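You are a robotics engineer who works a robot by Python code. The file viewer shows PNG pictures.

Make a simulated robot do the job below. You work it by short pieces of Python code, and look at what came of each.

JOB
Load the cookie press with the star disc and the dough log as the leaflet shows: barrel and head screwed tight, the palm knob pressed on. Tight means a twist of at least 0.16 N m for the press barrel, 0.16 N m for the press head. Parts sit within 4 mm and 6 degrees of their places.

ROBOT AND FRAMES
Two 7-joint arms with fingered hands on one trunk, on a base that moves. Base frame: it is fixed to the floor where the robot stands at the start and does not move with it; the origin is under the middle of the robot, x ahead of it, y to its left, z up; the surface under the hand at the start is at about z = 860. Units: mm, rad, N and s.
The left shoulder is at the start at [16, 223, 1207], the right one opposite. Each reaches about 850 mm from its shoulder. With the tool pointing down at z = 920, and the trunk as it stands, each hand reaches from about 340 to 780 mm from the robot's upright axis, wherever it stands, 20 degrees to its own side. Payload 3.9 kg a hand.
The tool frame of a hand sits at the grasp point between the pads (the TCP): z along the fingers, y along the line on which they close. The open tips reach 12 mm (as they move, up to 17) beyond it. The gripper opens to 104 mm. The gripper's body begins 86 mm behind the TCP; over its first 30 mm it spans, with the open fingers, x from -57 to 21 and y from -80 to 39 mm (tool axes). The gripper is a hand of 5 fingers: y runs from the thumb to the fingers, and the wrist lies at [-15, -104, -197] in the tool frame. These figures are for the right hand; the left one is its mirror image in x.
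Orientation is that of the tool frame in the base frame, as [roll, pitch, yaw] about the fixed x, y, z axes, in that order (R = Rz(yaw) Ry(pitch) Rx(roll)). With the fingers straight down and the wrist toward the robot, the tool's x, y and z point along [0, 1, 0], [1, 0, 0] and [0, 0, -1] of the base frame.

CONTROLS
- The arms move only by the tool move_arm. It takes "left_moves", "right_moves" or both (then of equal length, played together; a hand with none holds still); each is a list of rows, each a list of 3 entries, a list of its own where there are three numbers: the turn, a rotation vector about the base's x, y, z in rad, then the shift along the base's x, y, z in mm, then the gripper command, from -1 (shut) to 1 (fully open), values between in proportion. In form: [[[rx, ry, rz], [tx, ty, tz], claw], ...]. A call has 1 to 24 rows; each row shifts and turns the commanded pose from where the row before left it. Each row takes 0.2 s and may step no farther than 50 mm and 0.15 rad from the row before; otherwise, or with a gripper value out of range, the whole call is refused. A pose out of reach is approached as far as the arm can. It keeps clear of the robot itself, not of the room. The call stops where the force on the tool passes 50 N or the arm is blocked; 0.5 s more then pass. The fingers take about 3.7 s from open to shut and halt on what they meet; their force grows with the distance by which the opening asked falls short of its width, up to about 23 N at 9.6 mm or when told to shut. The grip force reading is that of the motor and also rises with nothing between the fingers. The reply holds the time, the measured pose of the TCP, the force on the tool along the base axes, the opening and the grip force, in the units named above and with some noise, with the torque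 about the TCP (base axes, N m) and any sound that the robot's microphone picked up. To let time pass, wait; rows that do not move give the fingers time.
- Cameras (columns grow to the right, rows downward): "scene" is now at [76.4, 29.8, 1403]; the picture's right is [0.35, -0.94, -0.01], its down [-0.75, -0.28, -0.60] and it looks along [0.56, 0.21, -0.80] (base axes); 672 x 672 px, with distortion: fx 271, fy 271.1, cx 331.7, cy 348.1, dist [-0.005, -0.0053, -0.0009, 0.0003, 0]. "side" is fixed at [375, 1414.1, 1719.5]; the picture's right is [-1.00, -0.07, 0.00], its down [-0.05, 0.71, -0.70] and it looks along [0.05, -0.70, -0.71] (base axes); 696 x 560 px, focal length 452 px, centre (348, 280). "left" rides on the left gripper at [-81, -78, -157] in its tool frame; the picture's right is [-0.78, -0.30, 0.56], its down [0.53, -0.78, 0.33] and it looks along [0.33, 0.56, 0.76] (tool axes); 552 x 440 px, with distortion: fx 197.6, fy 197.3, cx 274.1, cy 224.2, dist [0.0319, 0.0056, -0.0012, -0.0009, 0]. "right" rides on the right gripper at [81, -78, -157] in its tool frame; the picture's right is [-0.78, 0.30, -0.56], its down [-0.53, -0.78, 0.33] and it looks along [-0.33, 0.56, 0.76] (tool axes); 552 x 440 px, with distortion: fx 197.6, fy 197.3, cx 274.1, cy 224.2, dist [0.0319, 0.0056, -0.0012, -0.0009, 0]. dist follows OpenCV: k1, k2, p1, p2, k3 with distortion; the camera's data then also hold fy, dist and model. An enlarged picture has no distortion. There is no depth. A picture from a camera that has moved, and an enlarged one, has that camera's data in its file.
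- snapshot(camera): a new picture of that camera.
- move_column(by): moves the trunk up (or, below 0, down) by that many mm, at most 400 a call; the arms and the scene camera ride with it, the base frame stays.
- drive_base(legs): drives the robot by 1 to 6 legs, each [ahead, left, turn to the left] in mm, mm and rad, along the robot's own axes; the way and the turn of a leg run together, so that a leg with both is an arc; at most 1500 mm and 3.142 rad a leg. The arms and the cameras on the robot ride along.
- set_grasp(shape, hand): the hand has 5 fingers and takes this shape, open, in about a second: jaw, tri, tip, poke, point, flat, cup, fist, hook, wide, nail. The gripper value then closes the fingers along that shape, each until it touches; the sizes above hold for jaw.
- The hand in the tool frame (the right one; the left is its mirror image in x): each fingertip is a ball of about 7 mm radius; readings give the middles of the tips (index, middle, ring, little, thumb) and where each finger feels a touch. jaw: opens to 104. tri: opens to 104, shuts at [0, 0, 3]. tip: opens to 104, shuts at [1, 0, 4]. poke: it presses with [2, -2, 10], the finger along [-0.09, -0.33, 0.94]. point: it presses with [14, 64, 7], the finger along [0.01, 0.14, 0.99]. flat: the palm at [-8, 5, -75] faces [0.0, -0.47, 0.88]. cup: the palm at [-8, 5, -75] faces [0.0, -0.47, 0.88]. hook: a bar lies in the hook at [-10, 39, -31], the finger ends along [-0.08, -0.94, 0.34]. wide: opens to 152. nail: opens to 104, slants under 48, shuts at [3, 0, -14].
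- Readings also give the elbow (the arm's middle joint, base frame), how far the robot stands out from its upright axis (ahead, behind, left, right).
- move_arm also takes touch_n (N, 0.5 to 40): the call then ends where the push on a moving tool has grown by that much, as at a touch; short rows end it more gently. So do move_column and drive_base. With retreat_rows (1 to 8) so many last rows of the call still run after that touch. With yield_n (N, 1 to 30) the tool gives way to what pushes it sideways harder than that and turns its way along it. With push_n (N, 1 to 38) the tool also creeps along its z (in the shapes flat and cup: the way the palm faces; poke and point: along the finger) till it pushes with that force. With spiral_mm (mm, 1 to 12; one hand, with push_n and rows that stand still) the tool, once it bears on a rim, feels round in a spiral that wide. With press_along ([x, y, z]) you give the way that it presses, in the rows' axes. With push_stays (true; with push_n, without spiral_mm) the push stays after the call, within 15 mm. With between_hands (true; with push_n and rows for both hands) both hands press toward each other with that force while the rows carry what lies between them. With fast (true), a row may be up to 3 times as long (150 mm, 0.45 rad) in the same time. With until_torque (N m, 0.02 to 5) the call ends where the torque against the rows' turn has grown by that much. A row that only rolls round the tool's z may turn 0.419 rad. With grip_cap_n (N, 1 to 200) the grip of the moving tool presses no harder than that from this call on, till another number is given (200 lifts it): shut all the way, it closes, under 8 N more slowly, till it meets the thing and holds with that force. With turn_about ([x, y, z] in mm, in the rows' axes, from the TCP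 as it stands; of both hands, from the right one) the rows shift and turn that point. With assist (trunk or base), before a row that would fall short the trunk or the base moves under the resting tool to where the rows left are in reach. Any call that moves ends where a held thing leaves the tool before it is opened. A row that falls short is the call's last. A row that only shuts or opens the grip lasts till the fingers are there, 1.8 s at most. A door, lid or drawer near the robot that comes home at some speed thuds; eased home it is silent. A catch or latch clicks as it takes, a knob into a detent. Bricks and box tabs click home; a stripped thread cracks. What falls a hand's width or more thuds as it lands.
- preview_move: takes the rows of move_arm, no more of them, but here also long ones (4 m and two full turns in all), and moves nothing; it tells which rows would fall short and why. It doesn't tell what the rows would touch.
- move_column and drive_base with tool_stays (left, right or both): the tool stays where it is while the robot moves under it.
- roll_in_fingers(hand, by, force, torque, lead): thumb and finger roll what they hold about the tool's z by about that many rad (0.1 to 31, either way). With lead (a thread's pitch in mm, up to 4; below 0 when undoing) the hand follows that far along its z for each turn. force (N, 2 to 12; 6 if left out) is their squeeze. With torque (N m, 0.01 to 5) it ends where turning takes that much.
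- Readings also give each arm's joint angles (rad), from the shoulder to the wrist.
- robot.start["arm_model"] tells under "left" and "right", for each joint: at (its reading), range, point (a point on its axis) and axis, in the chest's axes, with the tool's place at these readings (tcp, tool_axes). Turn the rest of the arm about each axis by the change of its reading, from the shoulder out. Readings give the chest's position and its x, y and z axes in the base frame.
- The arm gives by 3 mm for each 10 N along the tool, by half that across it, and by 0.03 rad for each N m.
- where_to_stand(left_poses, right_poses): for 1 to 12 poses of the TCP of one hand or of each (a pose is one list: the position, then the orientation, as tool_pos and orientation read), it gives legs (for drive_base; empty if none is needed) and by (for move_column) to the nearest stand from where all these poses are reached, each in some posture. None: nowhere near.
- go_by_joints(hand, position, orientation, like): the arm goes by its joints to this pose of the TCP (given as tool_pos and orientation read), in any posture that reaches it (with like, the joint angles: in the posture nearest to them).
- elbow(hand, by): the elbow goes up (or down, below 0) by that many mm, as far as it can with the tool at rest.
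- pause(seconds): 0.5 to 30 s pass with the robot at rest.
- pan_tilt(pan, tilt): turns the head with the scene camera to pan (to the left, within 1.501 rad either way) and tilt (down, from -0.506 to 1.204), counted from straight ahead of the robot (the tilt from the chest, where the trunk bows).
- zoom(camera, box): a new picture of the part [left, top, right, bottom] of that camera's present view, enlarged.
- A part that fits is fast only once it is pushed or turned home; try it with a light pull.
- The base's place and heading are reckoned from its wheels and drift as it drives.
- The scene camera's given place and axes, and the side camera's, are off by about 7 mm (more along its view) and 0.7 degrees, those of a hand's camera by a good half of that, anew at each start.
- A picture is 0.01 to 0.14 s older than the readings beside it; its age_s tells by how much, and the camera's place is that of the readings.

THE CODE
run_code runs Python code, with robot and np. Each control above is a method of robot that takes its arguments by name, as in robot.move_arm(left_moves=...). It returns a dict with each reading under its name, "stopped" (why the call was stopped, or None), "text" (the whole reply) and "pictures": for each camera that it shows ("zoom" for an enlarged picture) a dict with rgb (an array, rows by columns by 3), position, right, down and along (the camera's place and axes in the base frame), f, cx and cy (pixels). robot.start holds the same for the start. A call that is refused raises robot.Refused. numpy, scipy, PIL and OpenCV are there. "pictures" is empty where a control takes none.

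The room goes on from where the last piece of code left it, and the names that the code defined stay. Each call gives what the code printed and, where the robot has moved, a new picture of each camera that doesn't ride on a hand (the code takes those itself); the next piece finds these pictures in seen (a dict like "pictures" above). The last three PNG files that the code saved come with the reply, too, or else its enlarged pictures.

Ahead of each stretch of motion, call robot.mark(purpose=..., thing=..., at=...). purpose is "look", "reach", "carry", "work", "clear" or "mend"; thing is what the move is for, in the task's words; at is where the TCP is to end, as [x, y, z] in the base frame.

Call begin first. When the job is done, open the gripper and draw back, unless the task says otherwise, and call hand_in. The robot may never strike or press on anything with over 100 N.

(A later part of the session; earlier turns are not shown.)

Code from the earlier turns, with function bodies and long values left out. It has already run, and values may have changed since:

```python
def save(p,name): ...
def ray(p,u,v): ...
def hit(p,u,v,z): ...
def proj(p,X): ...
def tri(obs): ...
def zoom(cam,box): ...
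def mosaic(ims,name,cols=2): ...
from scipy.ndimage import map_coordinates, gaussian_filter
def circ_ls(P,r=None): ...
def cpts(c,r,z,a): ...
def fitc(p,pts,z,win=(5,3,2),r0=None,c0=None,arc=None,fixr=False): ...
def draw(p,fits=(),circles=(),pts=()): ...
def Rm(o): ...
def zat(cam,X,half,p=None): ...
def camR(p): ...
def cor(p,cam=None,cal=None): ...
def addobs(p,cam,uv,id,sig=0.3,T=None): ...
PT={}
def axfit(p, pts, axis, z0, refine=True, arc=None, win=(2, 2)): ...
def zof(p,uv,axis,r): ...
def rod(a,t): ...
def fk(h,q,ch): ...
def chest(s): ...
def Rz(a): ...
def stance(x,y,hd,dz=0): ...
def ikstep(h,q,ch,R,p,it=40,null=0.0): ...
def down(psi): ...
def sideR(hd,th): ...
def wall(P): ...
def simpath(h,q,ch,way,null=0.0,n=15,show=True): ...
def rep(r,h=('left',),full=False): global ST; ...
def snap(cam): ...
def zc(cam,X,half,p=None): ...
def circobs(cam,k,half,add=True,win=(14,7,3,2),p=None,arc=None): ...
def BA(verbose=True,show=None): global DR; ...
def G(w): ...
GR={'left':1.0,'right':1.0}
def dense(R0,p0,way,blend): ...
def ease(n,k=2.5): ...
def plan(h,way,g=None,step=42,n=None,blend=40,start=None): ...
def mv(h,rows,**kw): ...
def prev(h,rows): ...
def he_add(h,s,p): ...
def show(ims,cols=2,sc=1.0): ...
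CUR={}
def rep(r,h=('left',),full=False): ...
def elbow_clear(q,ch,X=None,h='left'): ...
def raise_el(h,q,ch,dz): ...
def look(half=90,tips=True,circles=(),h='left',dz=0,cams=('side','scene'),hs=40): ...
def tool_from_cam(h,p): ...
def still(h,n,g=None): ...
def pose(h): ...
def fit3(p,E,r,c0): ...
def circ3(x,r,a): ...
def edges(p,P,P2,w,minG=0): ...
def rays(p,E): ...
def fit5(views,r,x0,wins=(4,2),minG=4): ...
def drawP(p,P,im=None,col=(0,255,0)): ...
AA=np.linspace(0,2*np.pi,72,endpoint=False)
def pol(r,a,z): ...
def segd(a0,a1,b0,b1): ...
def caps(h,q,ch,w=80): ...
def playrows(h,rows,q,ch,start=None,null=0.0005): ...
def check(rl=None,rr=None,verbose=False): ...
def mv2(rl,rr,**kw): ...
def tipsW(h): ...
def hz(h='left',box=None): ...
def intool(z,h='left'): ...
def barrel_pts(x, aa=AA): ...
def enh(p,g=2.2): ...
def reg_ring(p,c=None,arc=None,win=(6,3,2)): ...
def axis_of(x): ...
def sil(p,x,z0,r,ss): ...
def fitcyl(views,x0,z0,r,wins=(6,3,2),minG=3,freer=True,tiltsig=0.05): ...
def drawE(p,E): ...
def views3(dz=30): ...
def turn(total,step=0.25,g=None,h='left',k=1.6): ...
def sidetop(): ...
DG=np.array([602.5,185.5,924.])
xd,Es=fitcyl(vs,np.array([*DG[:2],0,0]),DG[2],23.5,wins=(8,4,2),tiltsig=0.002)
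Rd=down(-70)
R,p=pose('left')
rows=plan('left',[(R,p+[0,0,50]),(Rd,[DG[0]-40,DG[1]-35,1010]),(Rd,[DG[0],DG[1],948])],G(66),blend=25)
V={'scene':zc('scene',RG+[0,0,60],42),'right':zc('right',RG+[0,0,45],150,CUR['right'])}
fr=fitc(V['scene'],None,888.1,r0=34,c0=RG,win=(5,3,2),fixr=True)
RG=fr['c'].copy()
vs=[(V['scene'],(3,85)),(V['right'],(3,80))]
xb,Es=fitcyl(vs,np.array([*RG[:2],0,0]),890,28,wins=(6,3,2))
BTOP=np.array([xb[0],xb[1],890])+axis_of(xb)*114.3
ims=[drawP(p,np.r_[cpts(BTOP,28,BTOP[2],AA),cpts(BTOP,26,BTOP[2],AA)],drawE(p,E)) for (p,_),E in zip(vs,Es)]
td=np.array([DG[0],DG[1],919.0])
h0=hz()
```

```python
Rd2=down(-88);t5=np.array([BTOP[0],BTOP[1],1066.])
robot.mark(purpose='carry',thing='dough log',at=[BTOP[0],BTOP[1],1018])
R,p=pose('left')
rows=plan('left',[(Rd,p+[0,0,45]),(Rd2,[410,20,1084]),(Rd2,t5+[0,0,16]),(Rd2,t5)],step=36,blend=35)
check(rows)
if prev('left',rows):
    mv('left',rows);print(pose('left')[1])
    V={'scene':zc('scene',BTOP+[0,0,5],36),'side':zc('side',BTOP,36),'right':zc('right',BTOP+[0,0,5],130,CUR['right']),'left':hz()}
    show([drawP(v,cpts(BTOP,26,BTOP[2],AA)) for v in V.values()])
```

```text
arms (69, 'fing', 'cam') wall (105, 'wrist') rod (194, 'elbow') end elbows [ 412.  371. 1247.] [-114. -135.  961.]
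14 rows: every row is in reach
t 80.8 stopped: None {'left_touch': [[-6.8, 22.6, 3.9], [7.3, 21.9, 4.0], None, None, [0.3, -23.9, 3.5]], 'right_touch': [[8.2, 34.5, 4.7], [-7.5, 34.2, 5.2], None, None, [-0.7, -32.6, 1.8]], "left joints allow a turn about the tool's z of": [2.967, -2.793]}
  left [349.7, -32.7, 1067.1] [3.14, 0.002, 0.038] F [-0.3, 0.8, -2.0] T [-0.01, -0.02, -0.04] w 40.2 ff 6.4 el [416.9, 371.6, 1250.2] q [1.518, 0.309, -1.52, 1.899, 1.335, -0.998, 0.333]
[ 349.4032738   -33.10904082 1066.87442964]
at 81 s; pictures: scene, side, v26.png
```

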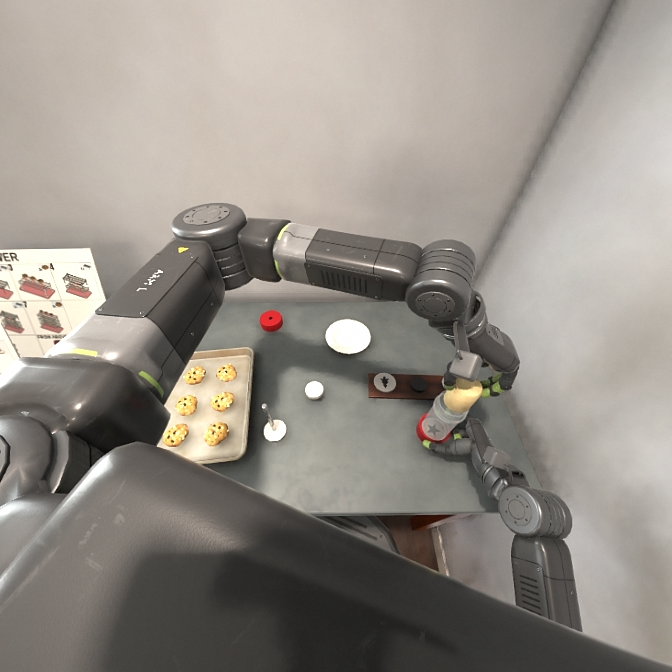

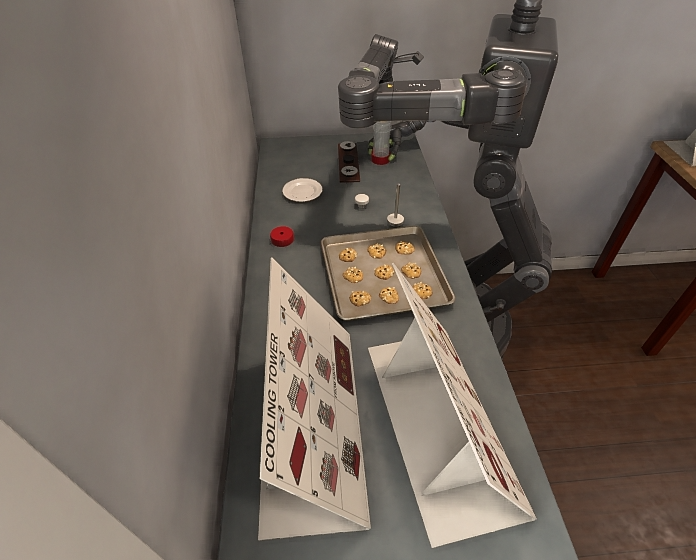

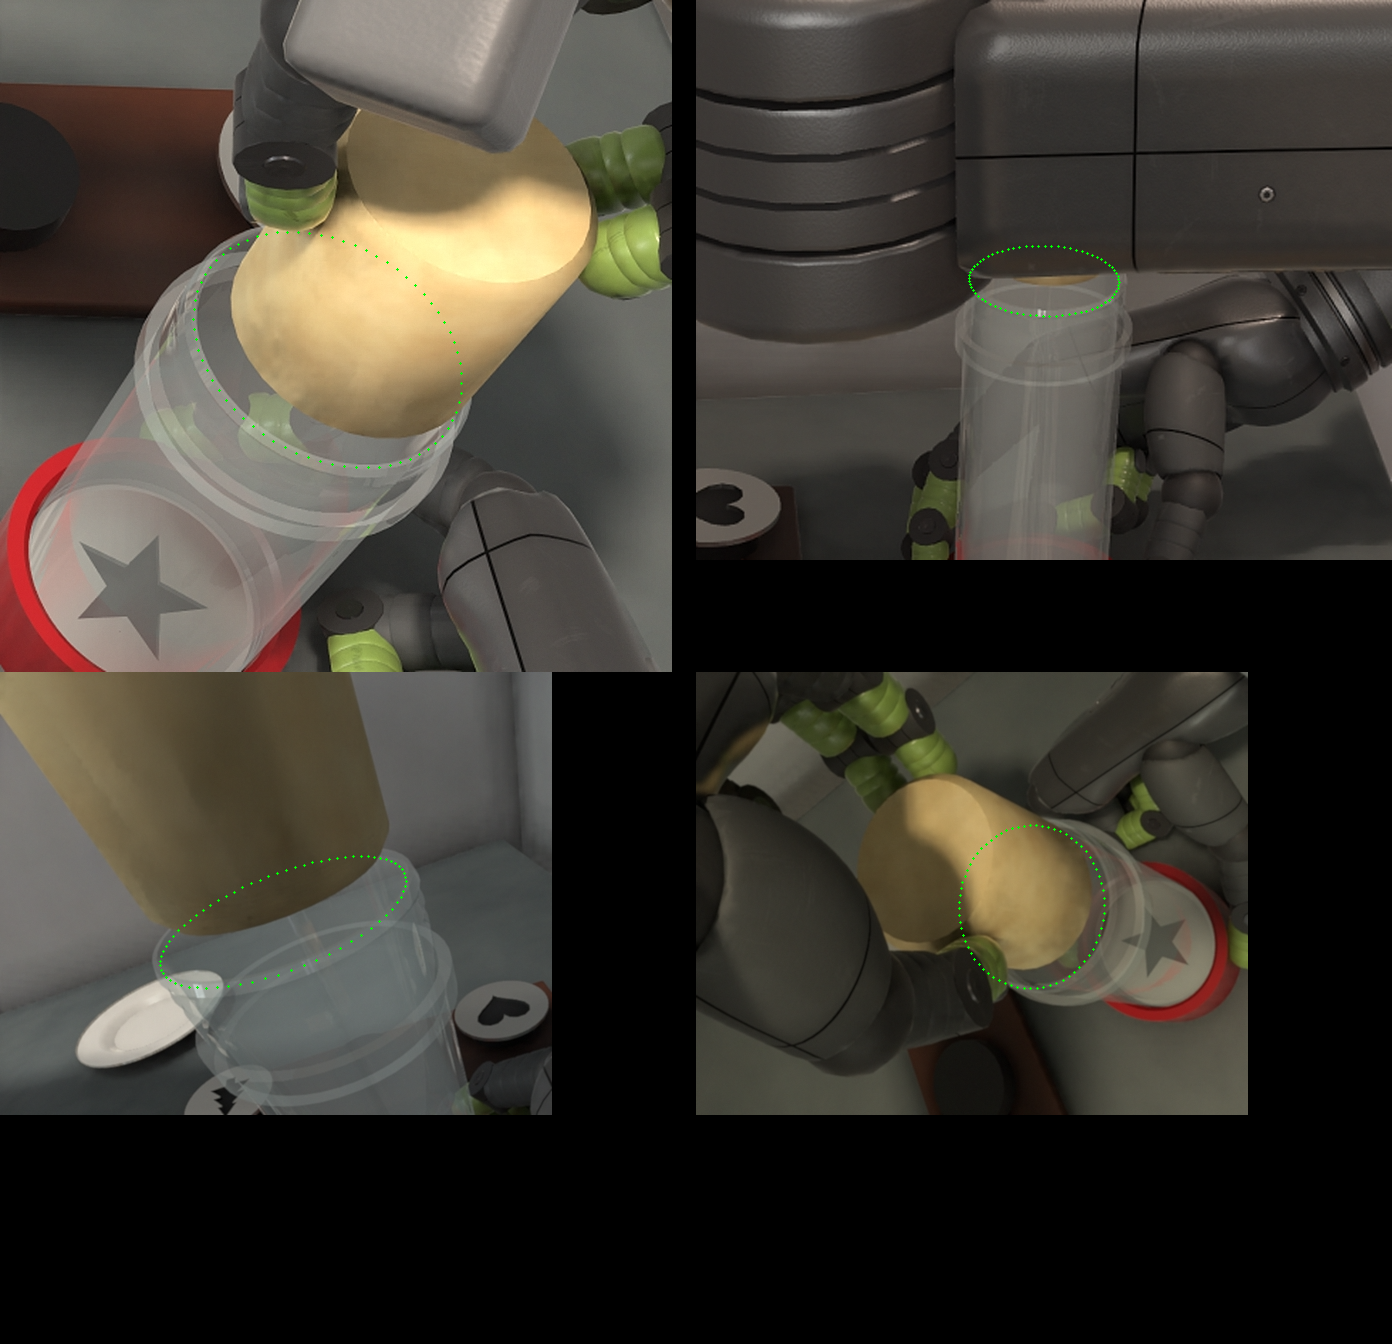

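```python
def reg_rim(p,c=None,rs=(26.1,28),span=3.0):
    # shift that best lays the two rim circles on the picture's edges
    c=BTOP if c is None else c
    im=gaussian_filter(p['rgb'].astype(float).mean(2),0.8);a=np.linspace(0,2*np.pi,90,endpoint=False)
    def val(P): uv=proj(p,P);return map_coordinates(im,[uv[:,1],uv[:,0]],order=1,mode='nearest')
    def score(d):
        cc=c+[d[0],d[1],0];s=0
        for r,sg in zip(rs,(1,-1)): s+=np.clip(sg*(val(cpts(cc,r+.5,cc[2],a))-val(cpts(cc,r-.5,cc[2],a))),-12,12).sum()
        return s
    g=np.arange(-span,span+.01,.2);S_=np.array([[score((x,y)) for y in g] for x in g]);i,j=np.unravel_index(S_.argmax(),S_.shape)
    d=np.array([g[i],g[j],0]);q=dict(p);q['position']=p['position']-d;print(' rim in',p['cam'],d.round(1),S_.max().round());return q
Vr={k:reg_rim(V[k]) for k in('scene','right','left')}
vs=[(Vr['scene'],(5,50)),(Vr['right'],(5,30)),(Vr['left'],(5,50))]
x,Es=fitcyl(vs,np.array([349.5,-33,0,0]),1011,23.46,wins=(10,4,2),freer=False);print(x[:2]-BTOP[:2])
show([drawP(p,cpts(BTOP,26,BTOP[2],AA),drawE(p,E)) for (p,_),E in zip(vs,Es)],cols=3,sc=0.7)
```

```text
rim in scene [ 0.6 -0.2  0. ] 1015.0
 rim in right [2. 1. 0.] 426.0
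 rim in left [-2.  0.  0.] 763.0
 cyl [350.79 -34.04] tilt deg [-0.11  0.27] r 23.46 inl 105 109
[-0.92992176 -1.82250588]
at 81 s; pictures: v27.png
```

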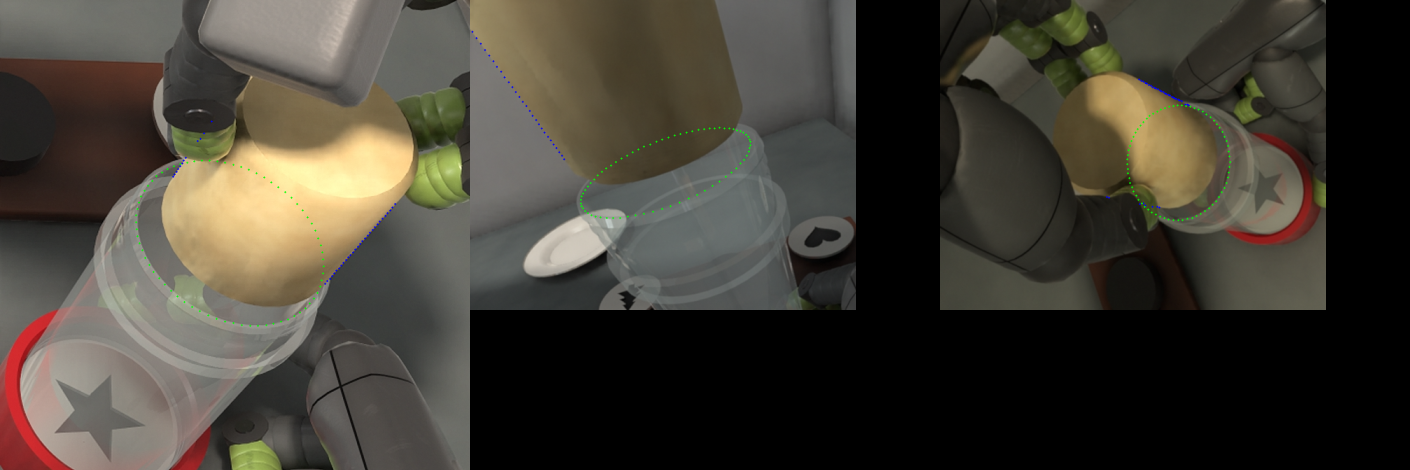

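```python
g=GR['left']
mv('left',[[[0,0,0],[1.7,1.2,-2],g]]+[[[0,0,0],[0,0,-4.8],g]]*10,touch_n=2.5);print(pose('left')[1])
V={'scene':zc('scene',BTOP-[0,0,20],36),'right':zc('right',BTOP-[0,0,10],130,CUR['right'])};show(list(V.values()))
```

```text
t 83.9 stopped: stopped in row 11 (left hand): the force on the tool changed by as much as was asked; the commanded pose now lies on the row's line, as far along as the tool got {'left_touch': [[-6.7, 20.6, 4.0], [6.8, 21.2, 6.2], None, None, [-0.1, -24.0, 2.4]], 'right_touch': [[8.1, 33.1, 4.0], [-7.7, 33.7, 5.4], None, None, [-0.5, -33.0, 1.8]], "left joints allow a turn about the tool's z of": [3.142, -2.793], 'stopped in row 11 (left hand)': "the force on the tool changed by as much as was asked; the commanded pose now lies on the row's line, as far along as the tool got"}
  left [352.9, -32.5, 1018.2] [3.138, 0.002, 0.038] F [0.2, -0.5, -0.3] T [-0.04, -0.01, -0.01] w 40.3 ff 6.1 el [411.1, 371.3, 1220.3] q [1.424, 0.314, -1.576, 1.881, 1.23, -0.939, 0.323]
[ 352.48687836  -32.42103531 1017.75302615]
at 84 s; pictures: scene, side, v28.png
```

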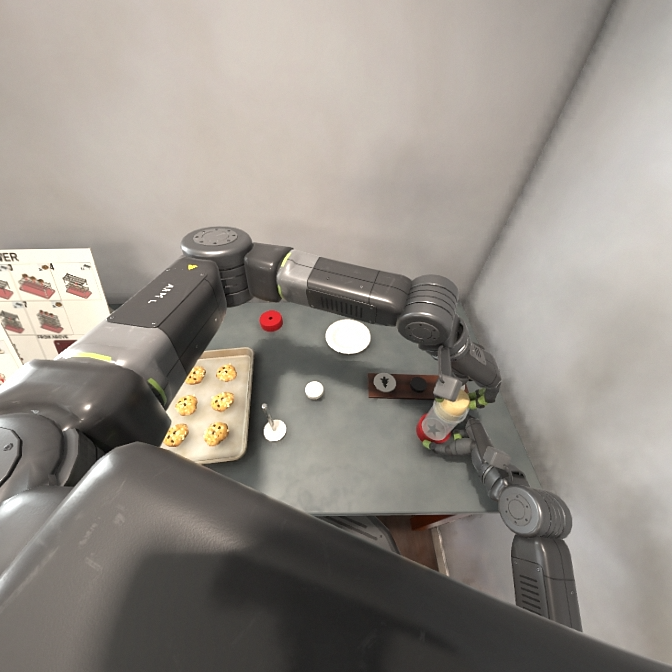

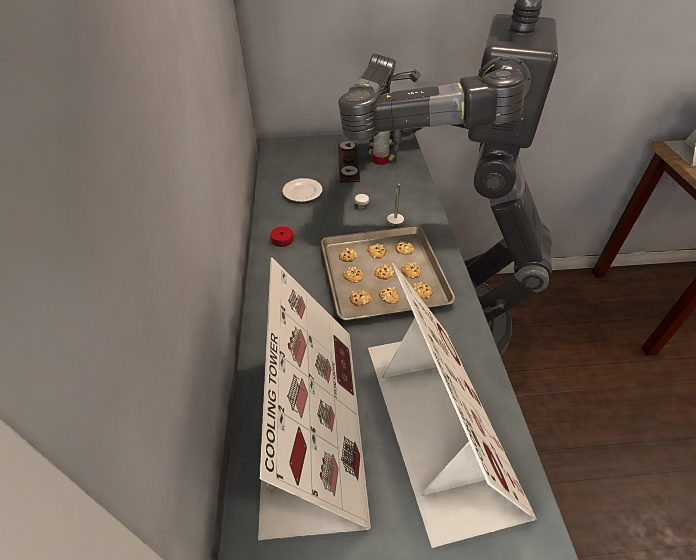

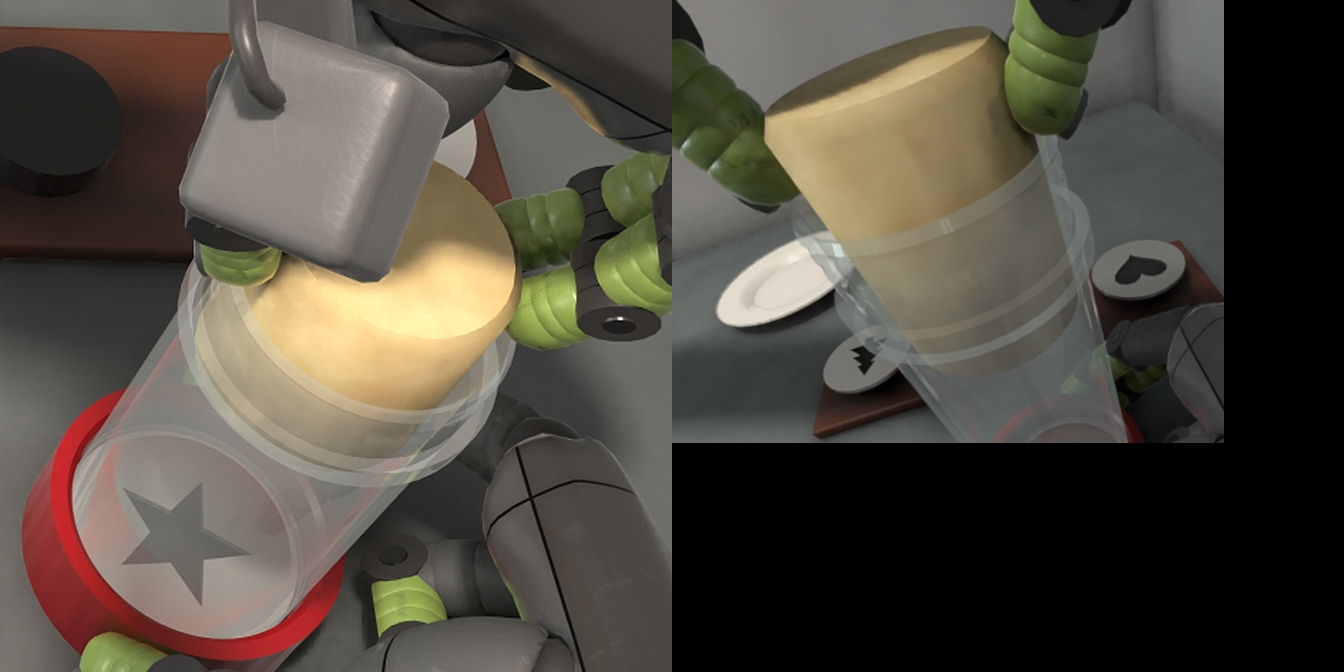

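```python
robot.mark(purpose='clear',thing='dough log',at=[352,-32,1020])
mv('left',[[[0,0,0],[0,0,1],G(54)]]+still('left',1,G(54)))
V={'scene':zc('scene',BTOP-[0,0,60],42),'side':zc('side',BTOP-[0,0,70],36),'right':zc('right',BTOP-[0,0,50],130,CUR['right']),'left':hz()};show(list(V.values()))
RD=PT['rod'].copy()
for psi in(-100,-115,-130):
    Rp=down(psi);R,p=pose('left');tp=RD-2.2*Rp[:,1];tp[2]=983
    rows=plan('left',[(R,p+[0,8,35]),(Rp,tp+[10,-50,65]),(Rp,tp+[0,0,45]),(Rp,tp)],G(30),blend=30);check(rows);prev('left',rows)
    print(playrows('left',rows,np.array(ST['left_joint angles']),chest(ST))[-1].round(2))
```

```text
t 86.3 stopped: None {'right_touch': [[7.8, 34.0, 4.5], [-7.9, 35.1, 4.7], None, None, [-0.3, -33.0, 2.2]], "left joints allow a turn about the tool's z of": [3.142, -2.793]}
  left [353.6, -31.5, 1018.5] [3.138, 0.002, 0.038] F [-0.6, 0.1, -0.1] T [0.03, -0.01, -0.05] w 54.0 ff 0.0 el [411.9, 371.6, 1217.6] q [1.424, 0.318, -1.576, 1.881, 1.232, -0.939, 0.319]
arms (60, 'fing', 'palm') wall (105, 'wrist') rod (23, 'fing') end elbows [ 185.  674. 1258.] [-115. -134.  960.]
13 rows: every row is in reach
[ 1.24  1.54 -1.6   2.39  1.79 -0.85 -0.88]
arms (60, 'fing', 'palm') wall (105, 'wrist') rod (23, 'fing') end elbows [ 210.  664. 1249.] [-115. -134.  960.]
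13 rows: every row is in reach
[ 1.22  1.45 -1.54  2.31  1.91 -1.01 -1.13]
arms (60, 'fing', 'palm') wall (105, 'wrist') rod (23, 'fing') end elbows [ 236.  651. 1238.] [-115. -134.  960.]
13 rows: every row is in reach
[ 1.21  1.36 -1.51  2.25  1.97 -1.17 -1.33]
at 86 s; pictures: scene, side, v29.png
```

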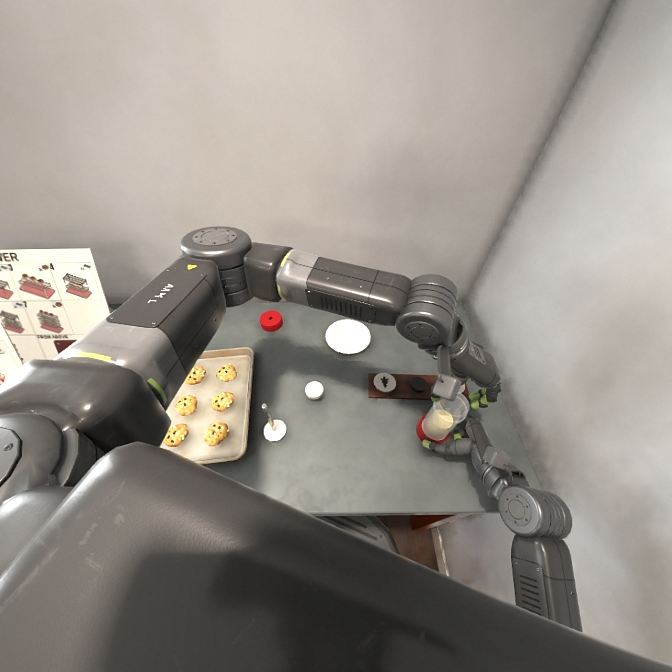

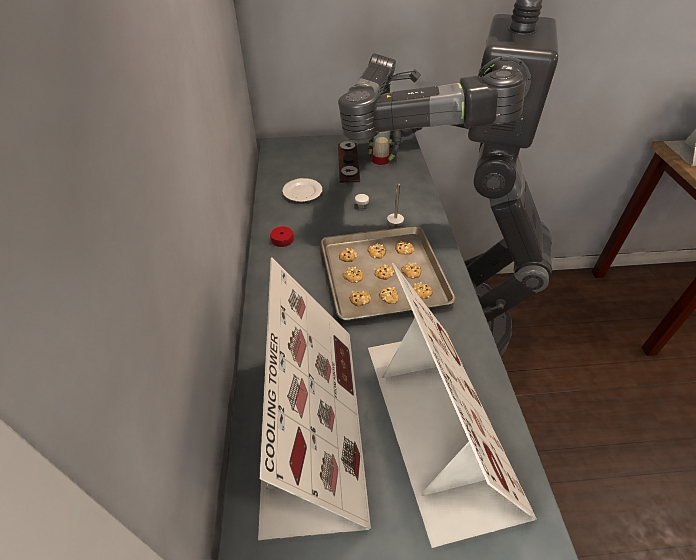

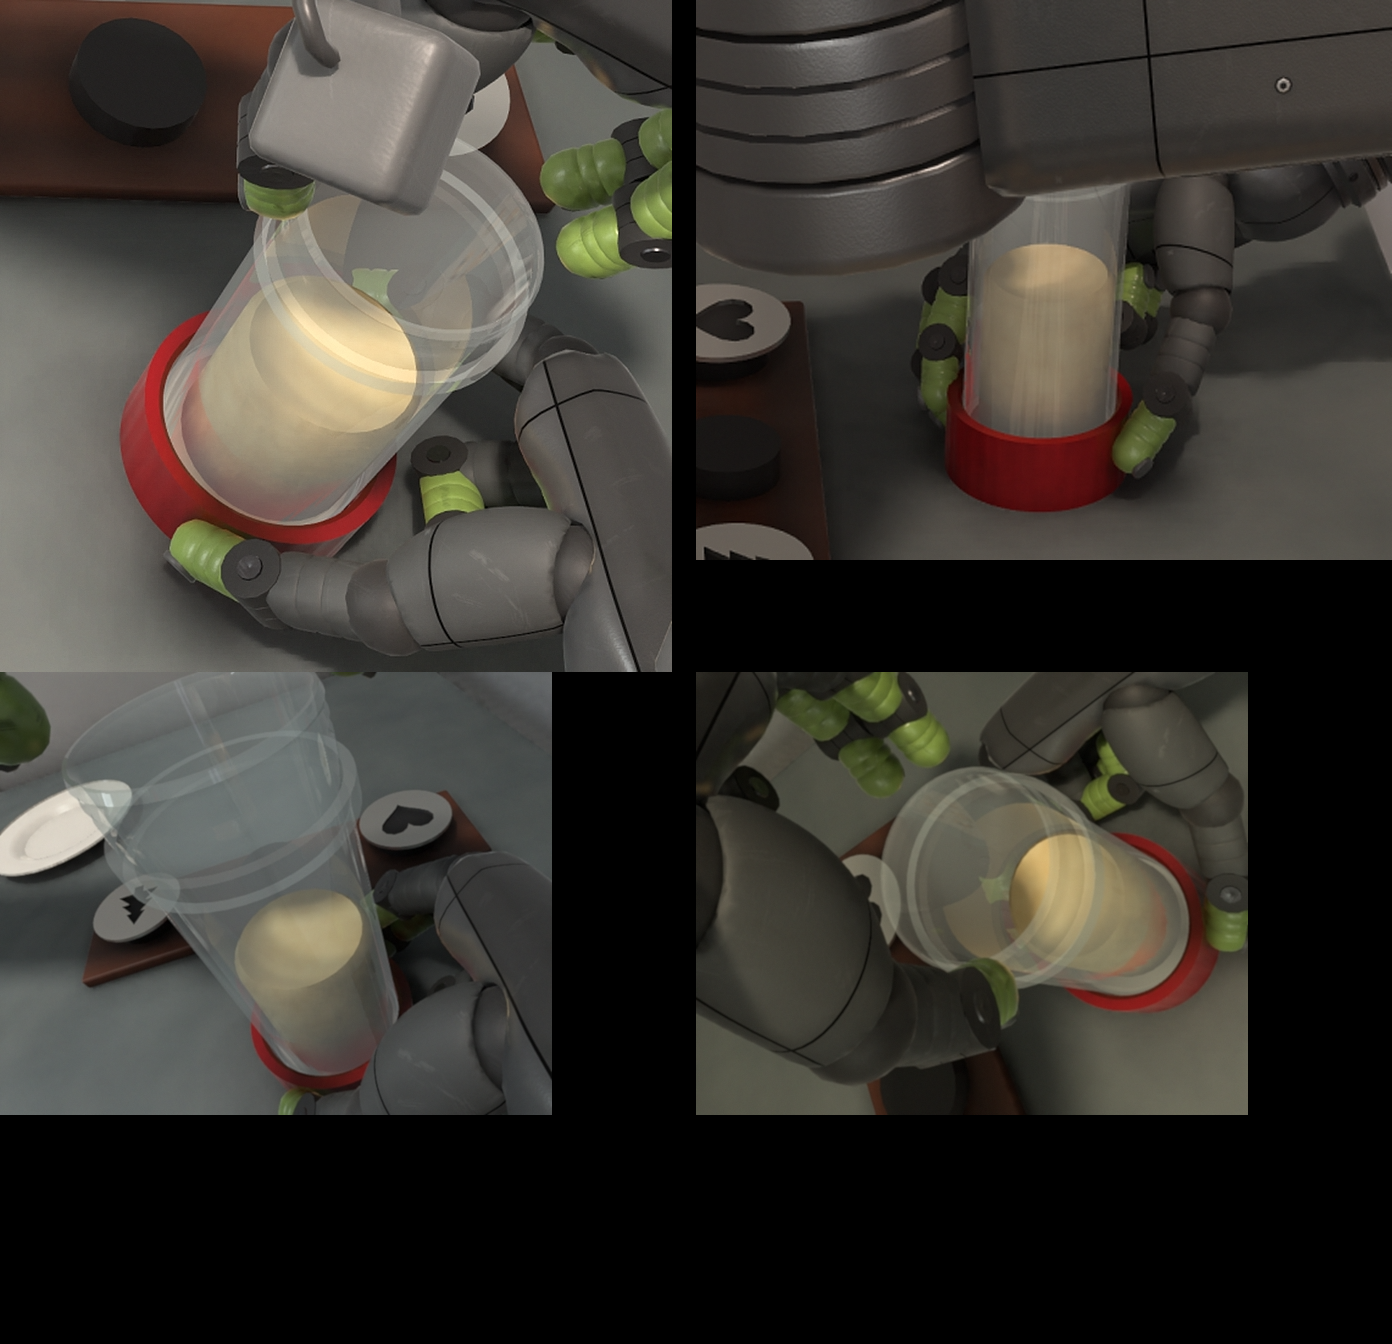

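```python
Rp=down(-112);R,p=pose('left');tp=RD-2.0*Rp[:,1];tp[2]=983
robot.mark(purpose='reach',thing='plunger',at=tp.round(1).tolist())
rows=plan('left',[(R,p+[0,8,35]),(Rp,tp+[10,-50,65]),(Rp,tp+[0,0,45]),(Rp,tp)],G(32),blend=30,step=38)
mv('left',rows);print(tp,pose('left')[1],ST['left_fingertips'])
zl=hz(box=[225,235,355,339]);fp=fitc(zl,None,PT['pl'][2],r0=24.9,c0=PT['pl'],win=(6,3,2));c3=fit3(zl,fp['E'],24.9,fp['c']);R,p=tool_from_cam('left',zl)
print(c3,fp['c'],fp['r'],'rod at tips in tool',R.T@(np.array([c3[0],c3[1],p[2]-4])-p))
show([draw(zl,[fp],pts=np.r_[tipsW('left'),[RD]]),draw(zc('side',RD-[0,0,30],30),pts=np.r_[tipsW('left'),[RD]]),draw(zc('scene',RD-[0,0,30],36),pts=np.r_[tipsW('left'),[RD]])])
```

```text
t 90.3 stopped: None {'right_touch': [[7.5, 34.1, 4.4], [-7.8, 34.2, 5.0], None, None, [-1.2, -32.9, 1.8]], "left joints allow a turn about the tool's z of": [2.967, -0.524]}
  left [304.8, 321.7, 984.5] [-3.139, -0.001, -0.383] F [-0.2, 0.0, 0.0] T [0.02, 0.01, 0.01] w 34.0 ff 0.0 el [210.4, 664.7, 1250.6] q [1.211, 1.461, -1.536, 2.323, 1.887, -0.983, -1.07]
[301.64856575 321.13950407 983.        ] [303.52156623 321.23562579 983.6003343 ] [[-9.7, 23.8, 4.6], [8.5, 22.5, 3.6], [25.3, -7.2, -54.8], [35.7, -8.3, -61.8], [0.0, -23.7, 3.3]]
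[298.5994938  320.1449958  872.40023567] [298.73920287 319.82140598 871.52989951] 24.97951729452159 rod at tips in tool [-3.14316624  1.94828746  3.99912252]
at 90 s; pictures: scene, side, v30.png
```

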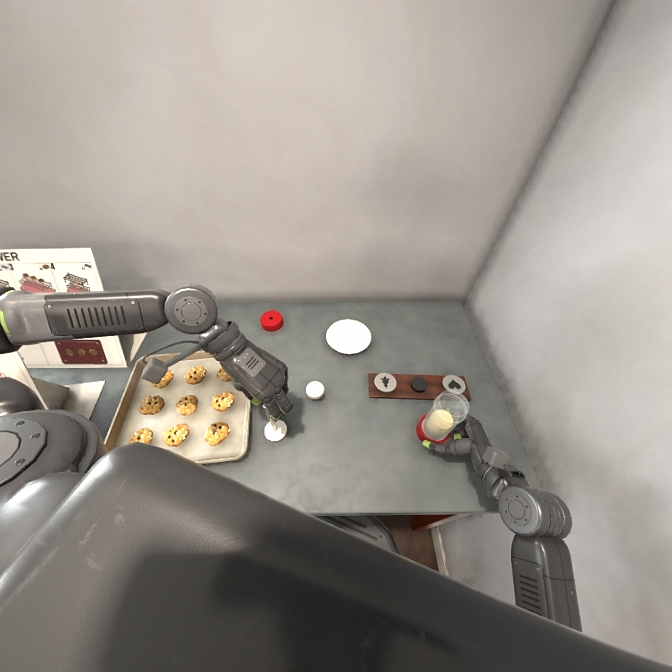

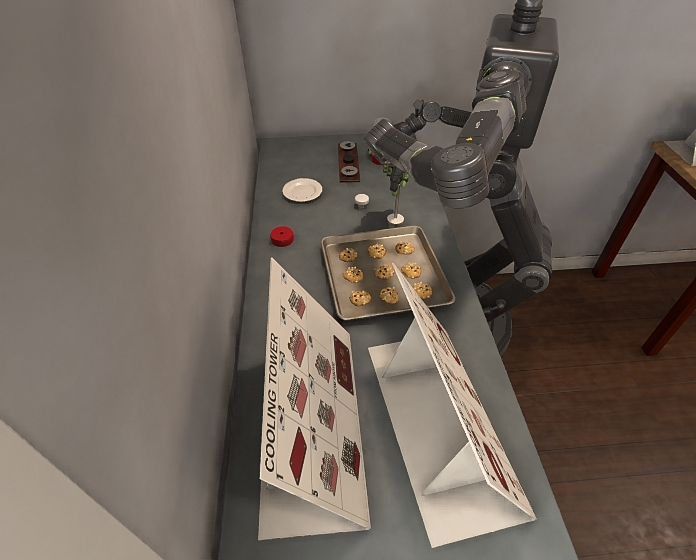

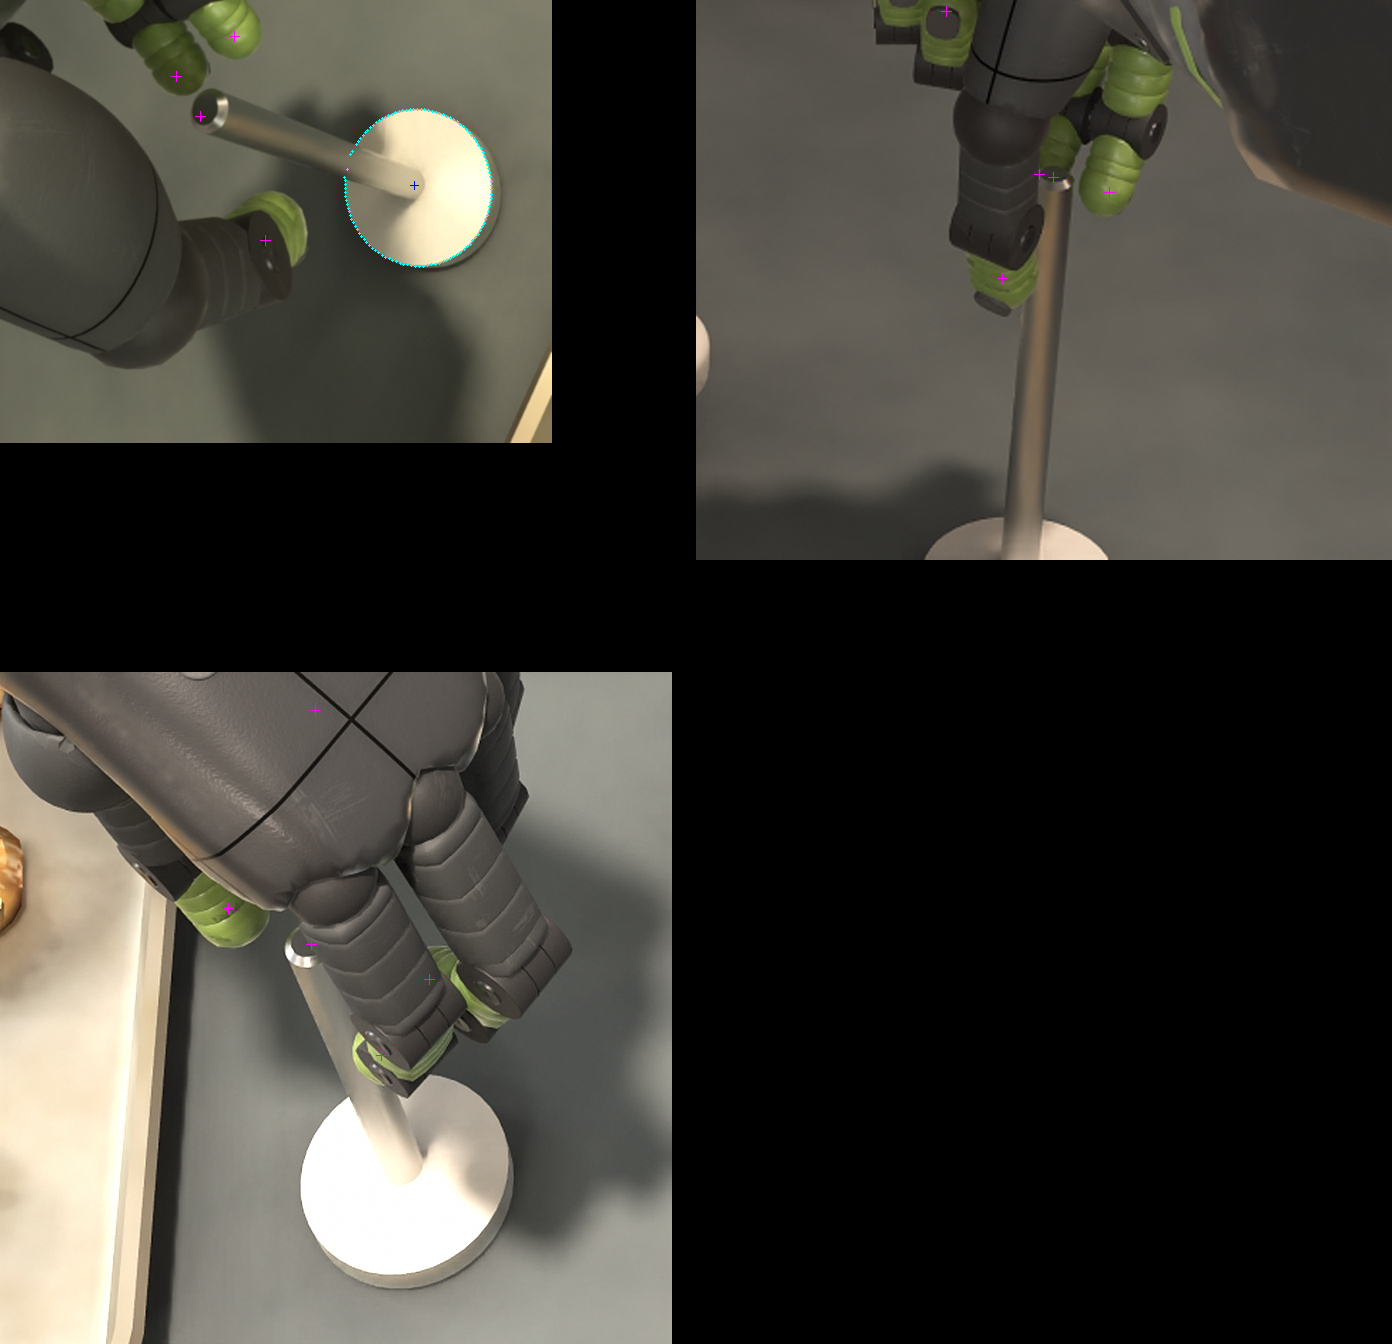

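```python
mv('left',[[[0,0,0],(-3.1*Rp[:,0]).tolist(),G(20)]]+still('left',1,G(17))+still('left',1,-1),grip_cap_n=6);print(pose('left')[1],ST['left_fingertips'])
PBX=[225,235,355,339]
zl=hz(box=PBX)
show([draw(zl,pts=[RD]),draw(zc('side',RD-[0,0,60],36),pts=[RD],circles=[(PT['pl'],24.9)])])
```

```text
t 92.8 stopped: None {'left_mean force': [-0.07, 0.08, 0.38], 'left_touch': [[-3.6, 3.9, 4.0], [5.1, 4.0, 3.7], None, None, [-0.5, -3.1, 2.7]], 'right_mean force': [-0.6, 0.48, 0.08], 'right_touch': [[8.3, 33.5, 3.8], [-8.2, 33.6, 4.6], None, None, [-0.3, -32.5, 1.7]], "left joints allow a turn about the tool's z of": [2.967, -0.524]}
  left [300.9, 321.4, 984.0] [-3.14, 0.0, -0.38] F [-0.4, 0.4, -0.5] T [0.04, 0.02, 0.02] w 1.9 ff 4.5 el [206.4, 668.4, 1249.8] q [1.208, 1.471, -1.536, 2.334, 1.883, -0.979, -1.072]
[300.61223813 321.56979779 982.78086836] [[-8.3, 7.1, 4.7], [9.2, 6.8, 4.0], [24.3, -6.6, -60.4], [35.9, -8.0, -65.4], [-1.0, -9.1, 2.7]]
at 93 s; pictures: scene, side, v31.png
```

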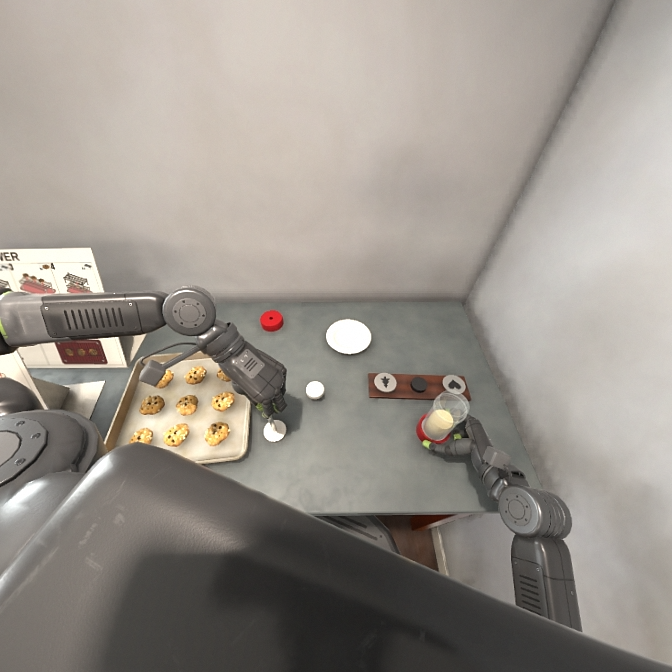

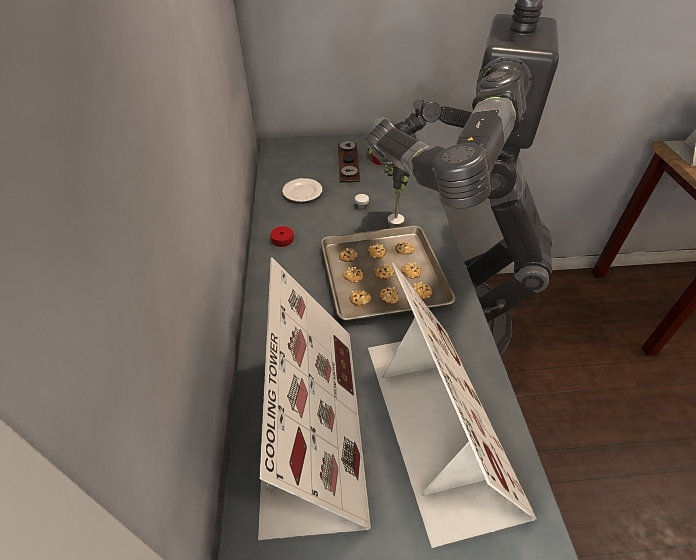

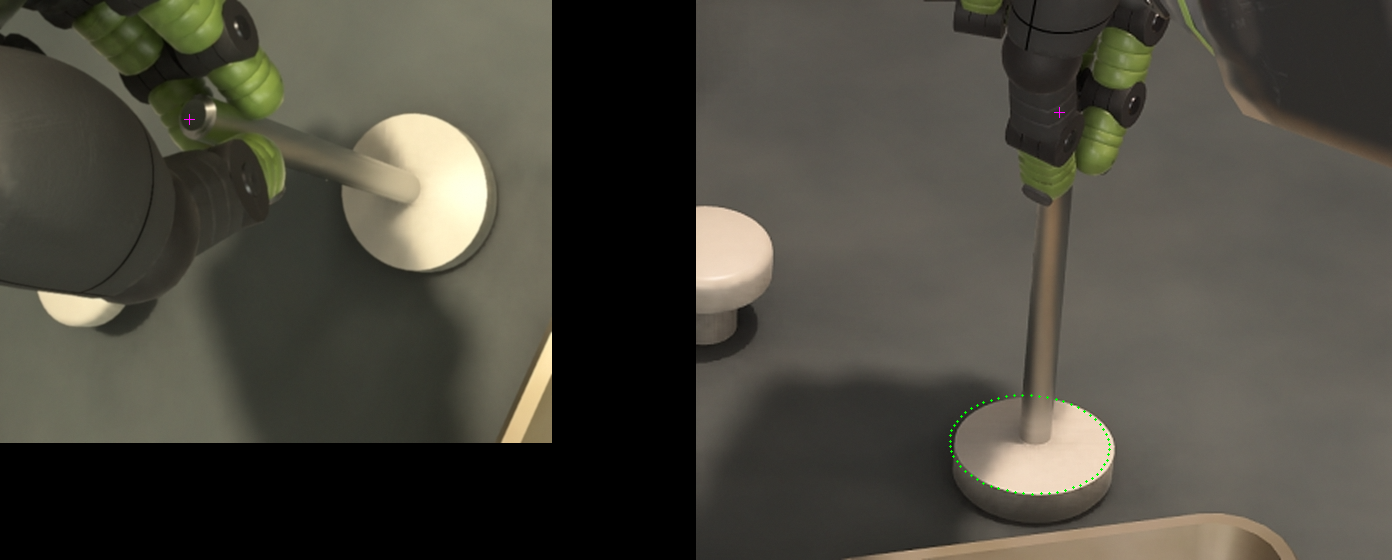

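```python
fp=fitc(zl,None,PT['pl'][2],r0=24.9,c0=PT['pl']-[1.5,0,0],win=(6,3,2));c3=fit3(zl,fp['E'],24.9,fp['c']);R,p=tool_from_cam('left',zl);pis=R.T@(c3-p);print('piston in tool',pis)
Rp2=down(-95);t6=BTOP-Rp2@pis;t6[2]=1134
robot.mark(purpose='carry',thing='plunger',at=[t6[0],t6[1],1059])
R,p=pose('left')
rows=plan('left',[(Rp,p+[0,-4,55]),(Rp2,[345,45,1152]),(Rp2,t6+[0,0,16]),(Rp2,t6)],step=34,blend=35)
check(rows)
if prev('left',rows):
    mv('left',rows);print(t6,pose('left')[1])
    V={'scene':zc('scene',BTOP+[0,0,20],40),'side':zc('side',BTOP,30),'right':zc('right',BTOP+[0,0,5],130,CUR['right']),'left':hz(box=PBX)}
    show([drawP(v,cpts(BTOP,26,BTOP[2],AA)) for v in V.values()])
```

```text
piston in tool [ -1.15747557   1.60064853 110.49711952]
arms (93, 'fing', 'cam') wall (108, 'wrist') rod (24, 'fing') end elbows [ 411.  370. 1290.] [-114. -134.  960.]
16 rows: every row is in reach
t 97.2 stopped: None {'left_touch': [[-4.5, 4.2, 4.4], [4.9, 4.1, 4.1], None, None, [-0.6, -3.0, 2.9]], 'right_touch': [[8.7, 33.9, 4.0], [-7.5, 34.2, 4.8], None, None, [0.4, -32.8, 2.8]], "left joints allow a turn about the tool's z of": [2.618, -2.967]}
  left [350.1, -29.0, 1135.9] [-3.138, -0.003, -0.091] F [0.0, 0.1, -0.9] T [-0.03, 0.04, -0.01] w 2.0 ff 5.6 el [411.3, 373.5, 1300.4] q [1.674, 0.314, -1.468, 1.841, 1.627, -1.033, 0.117]
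[ 353.01483963  -30.72350258 1134.        ] [ 349.96681234  -29.37961775 1135.38031781]
at 97 s; pictures: scene, side, v32.png
```

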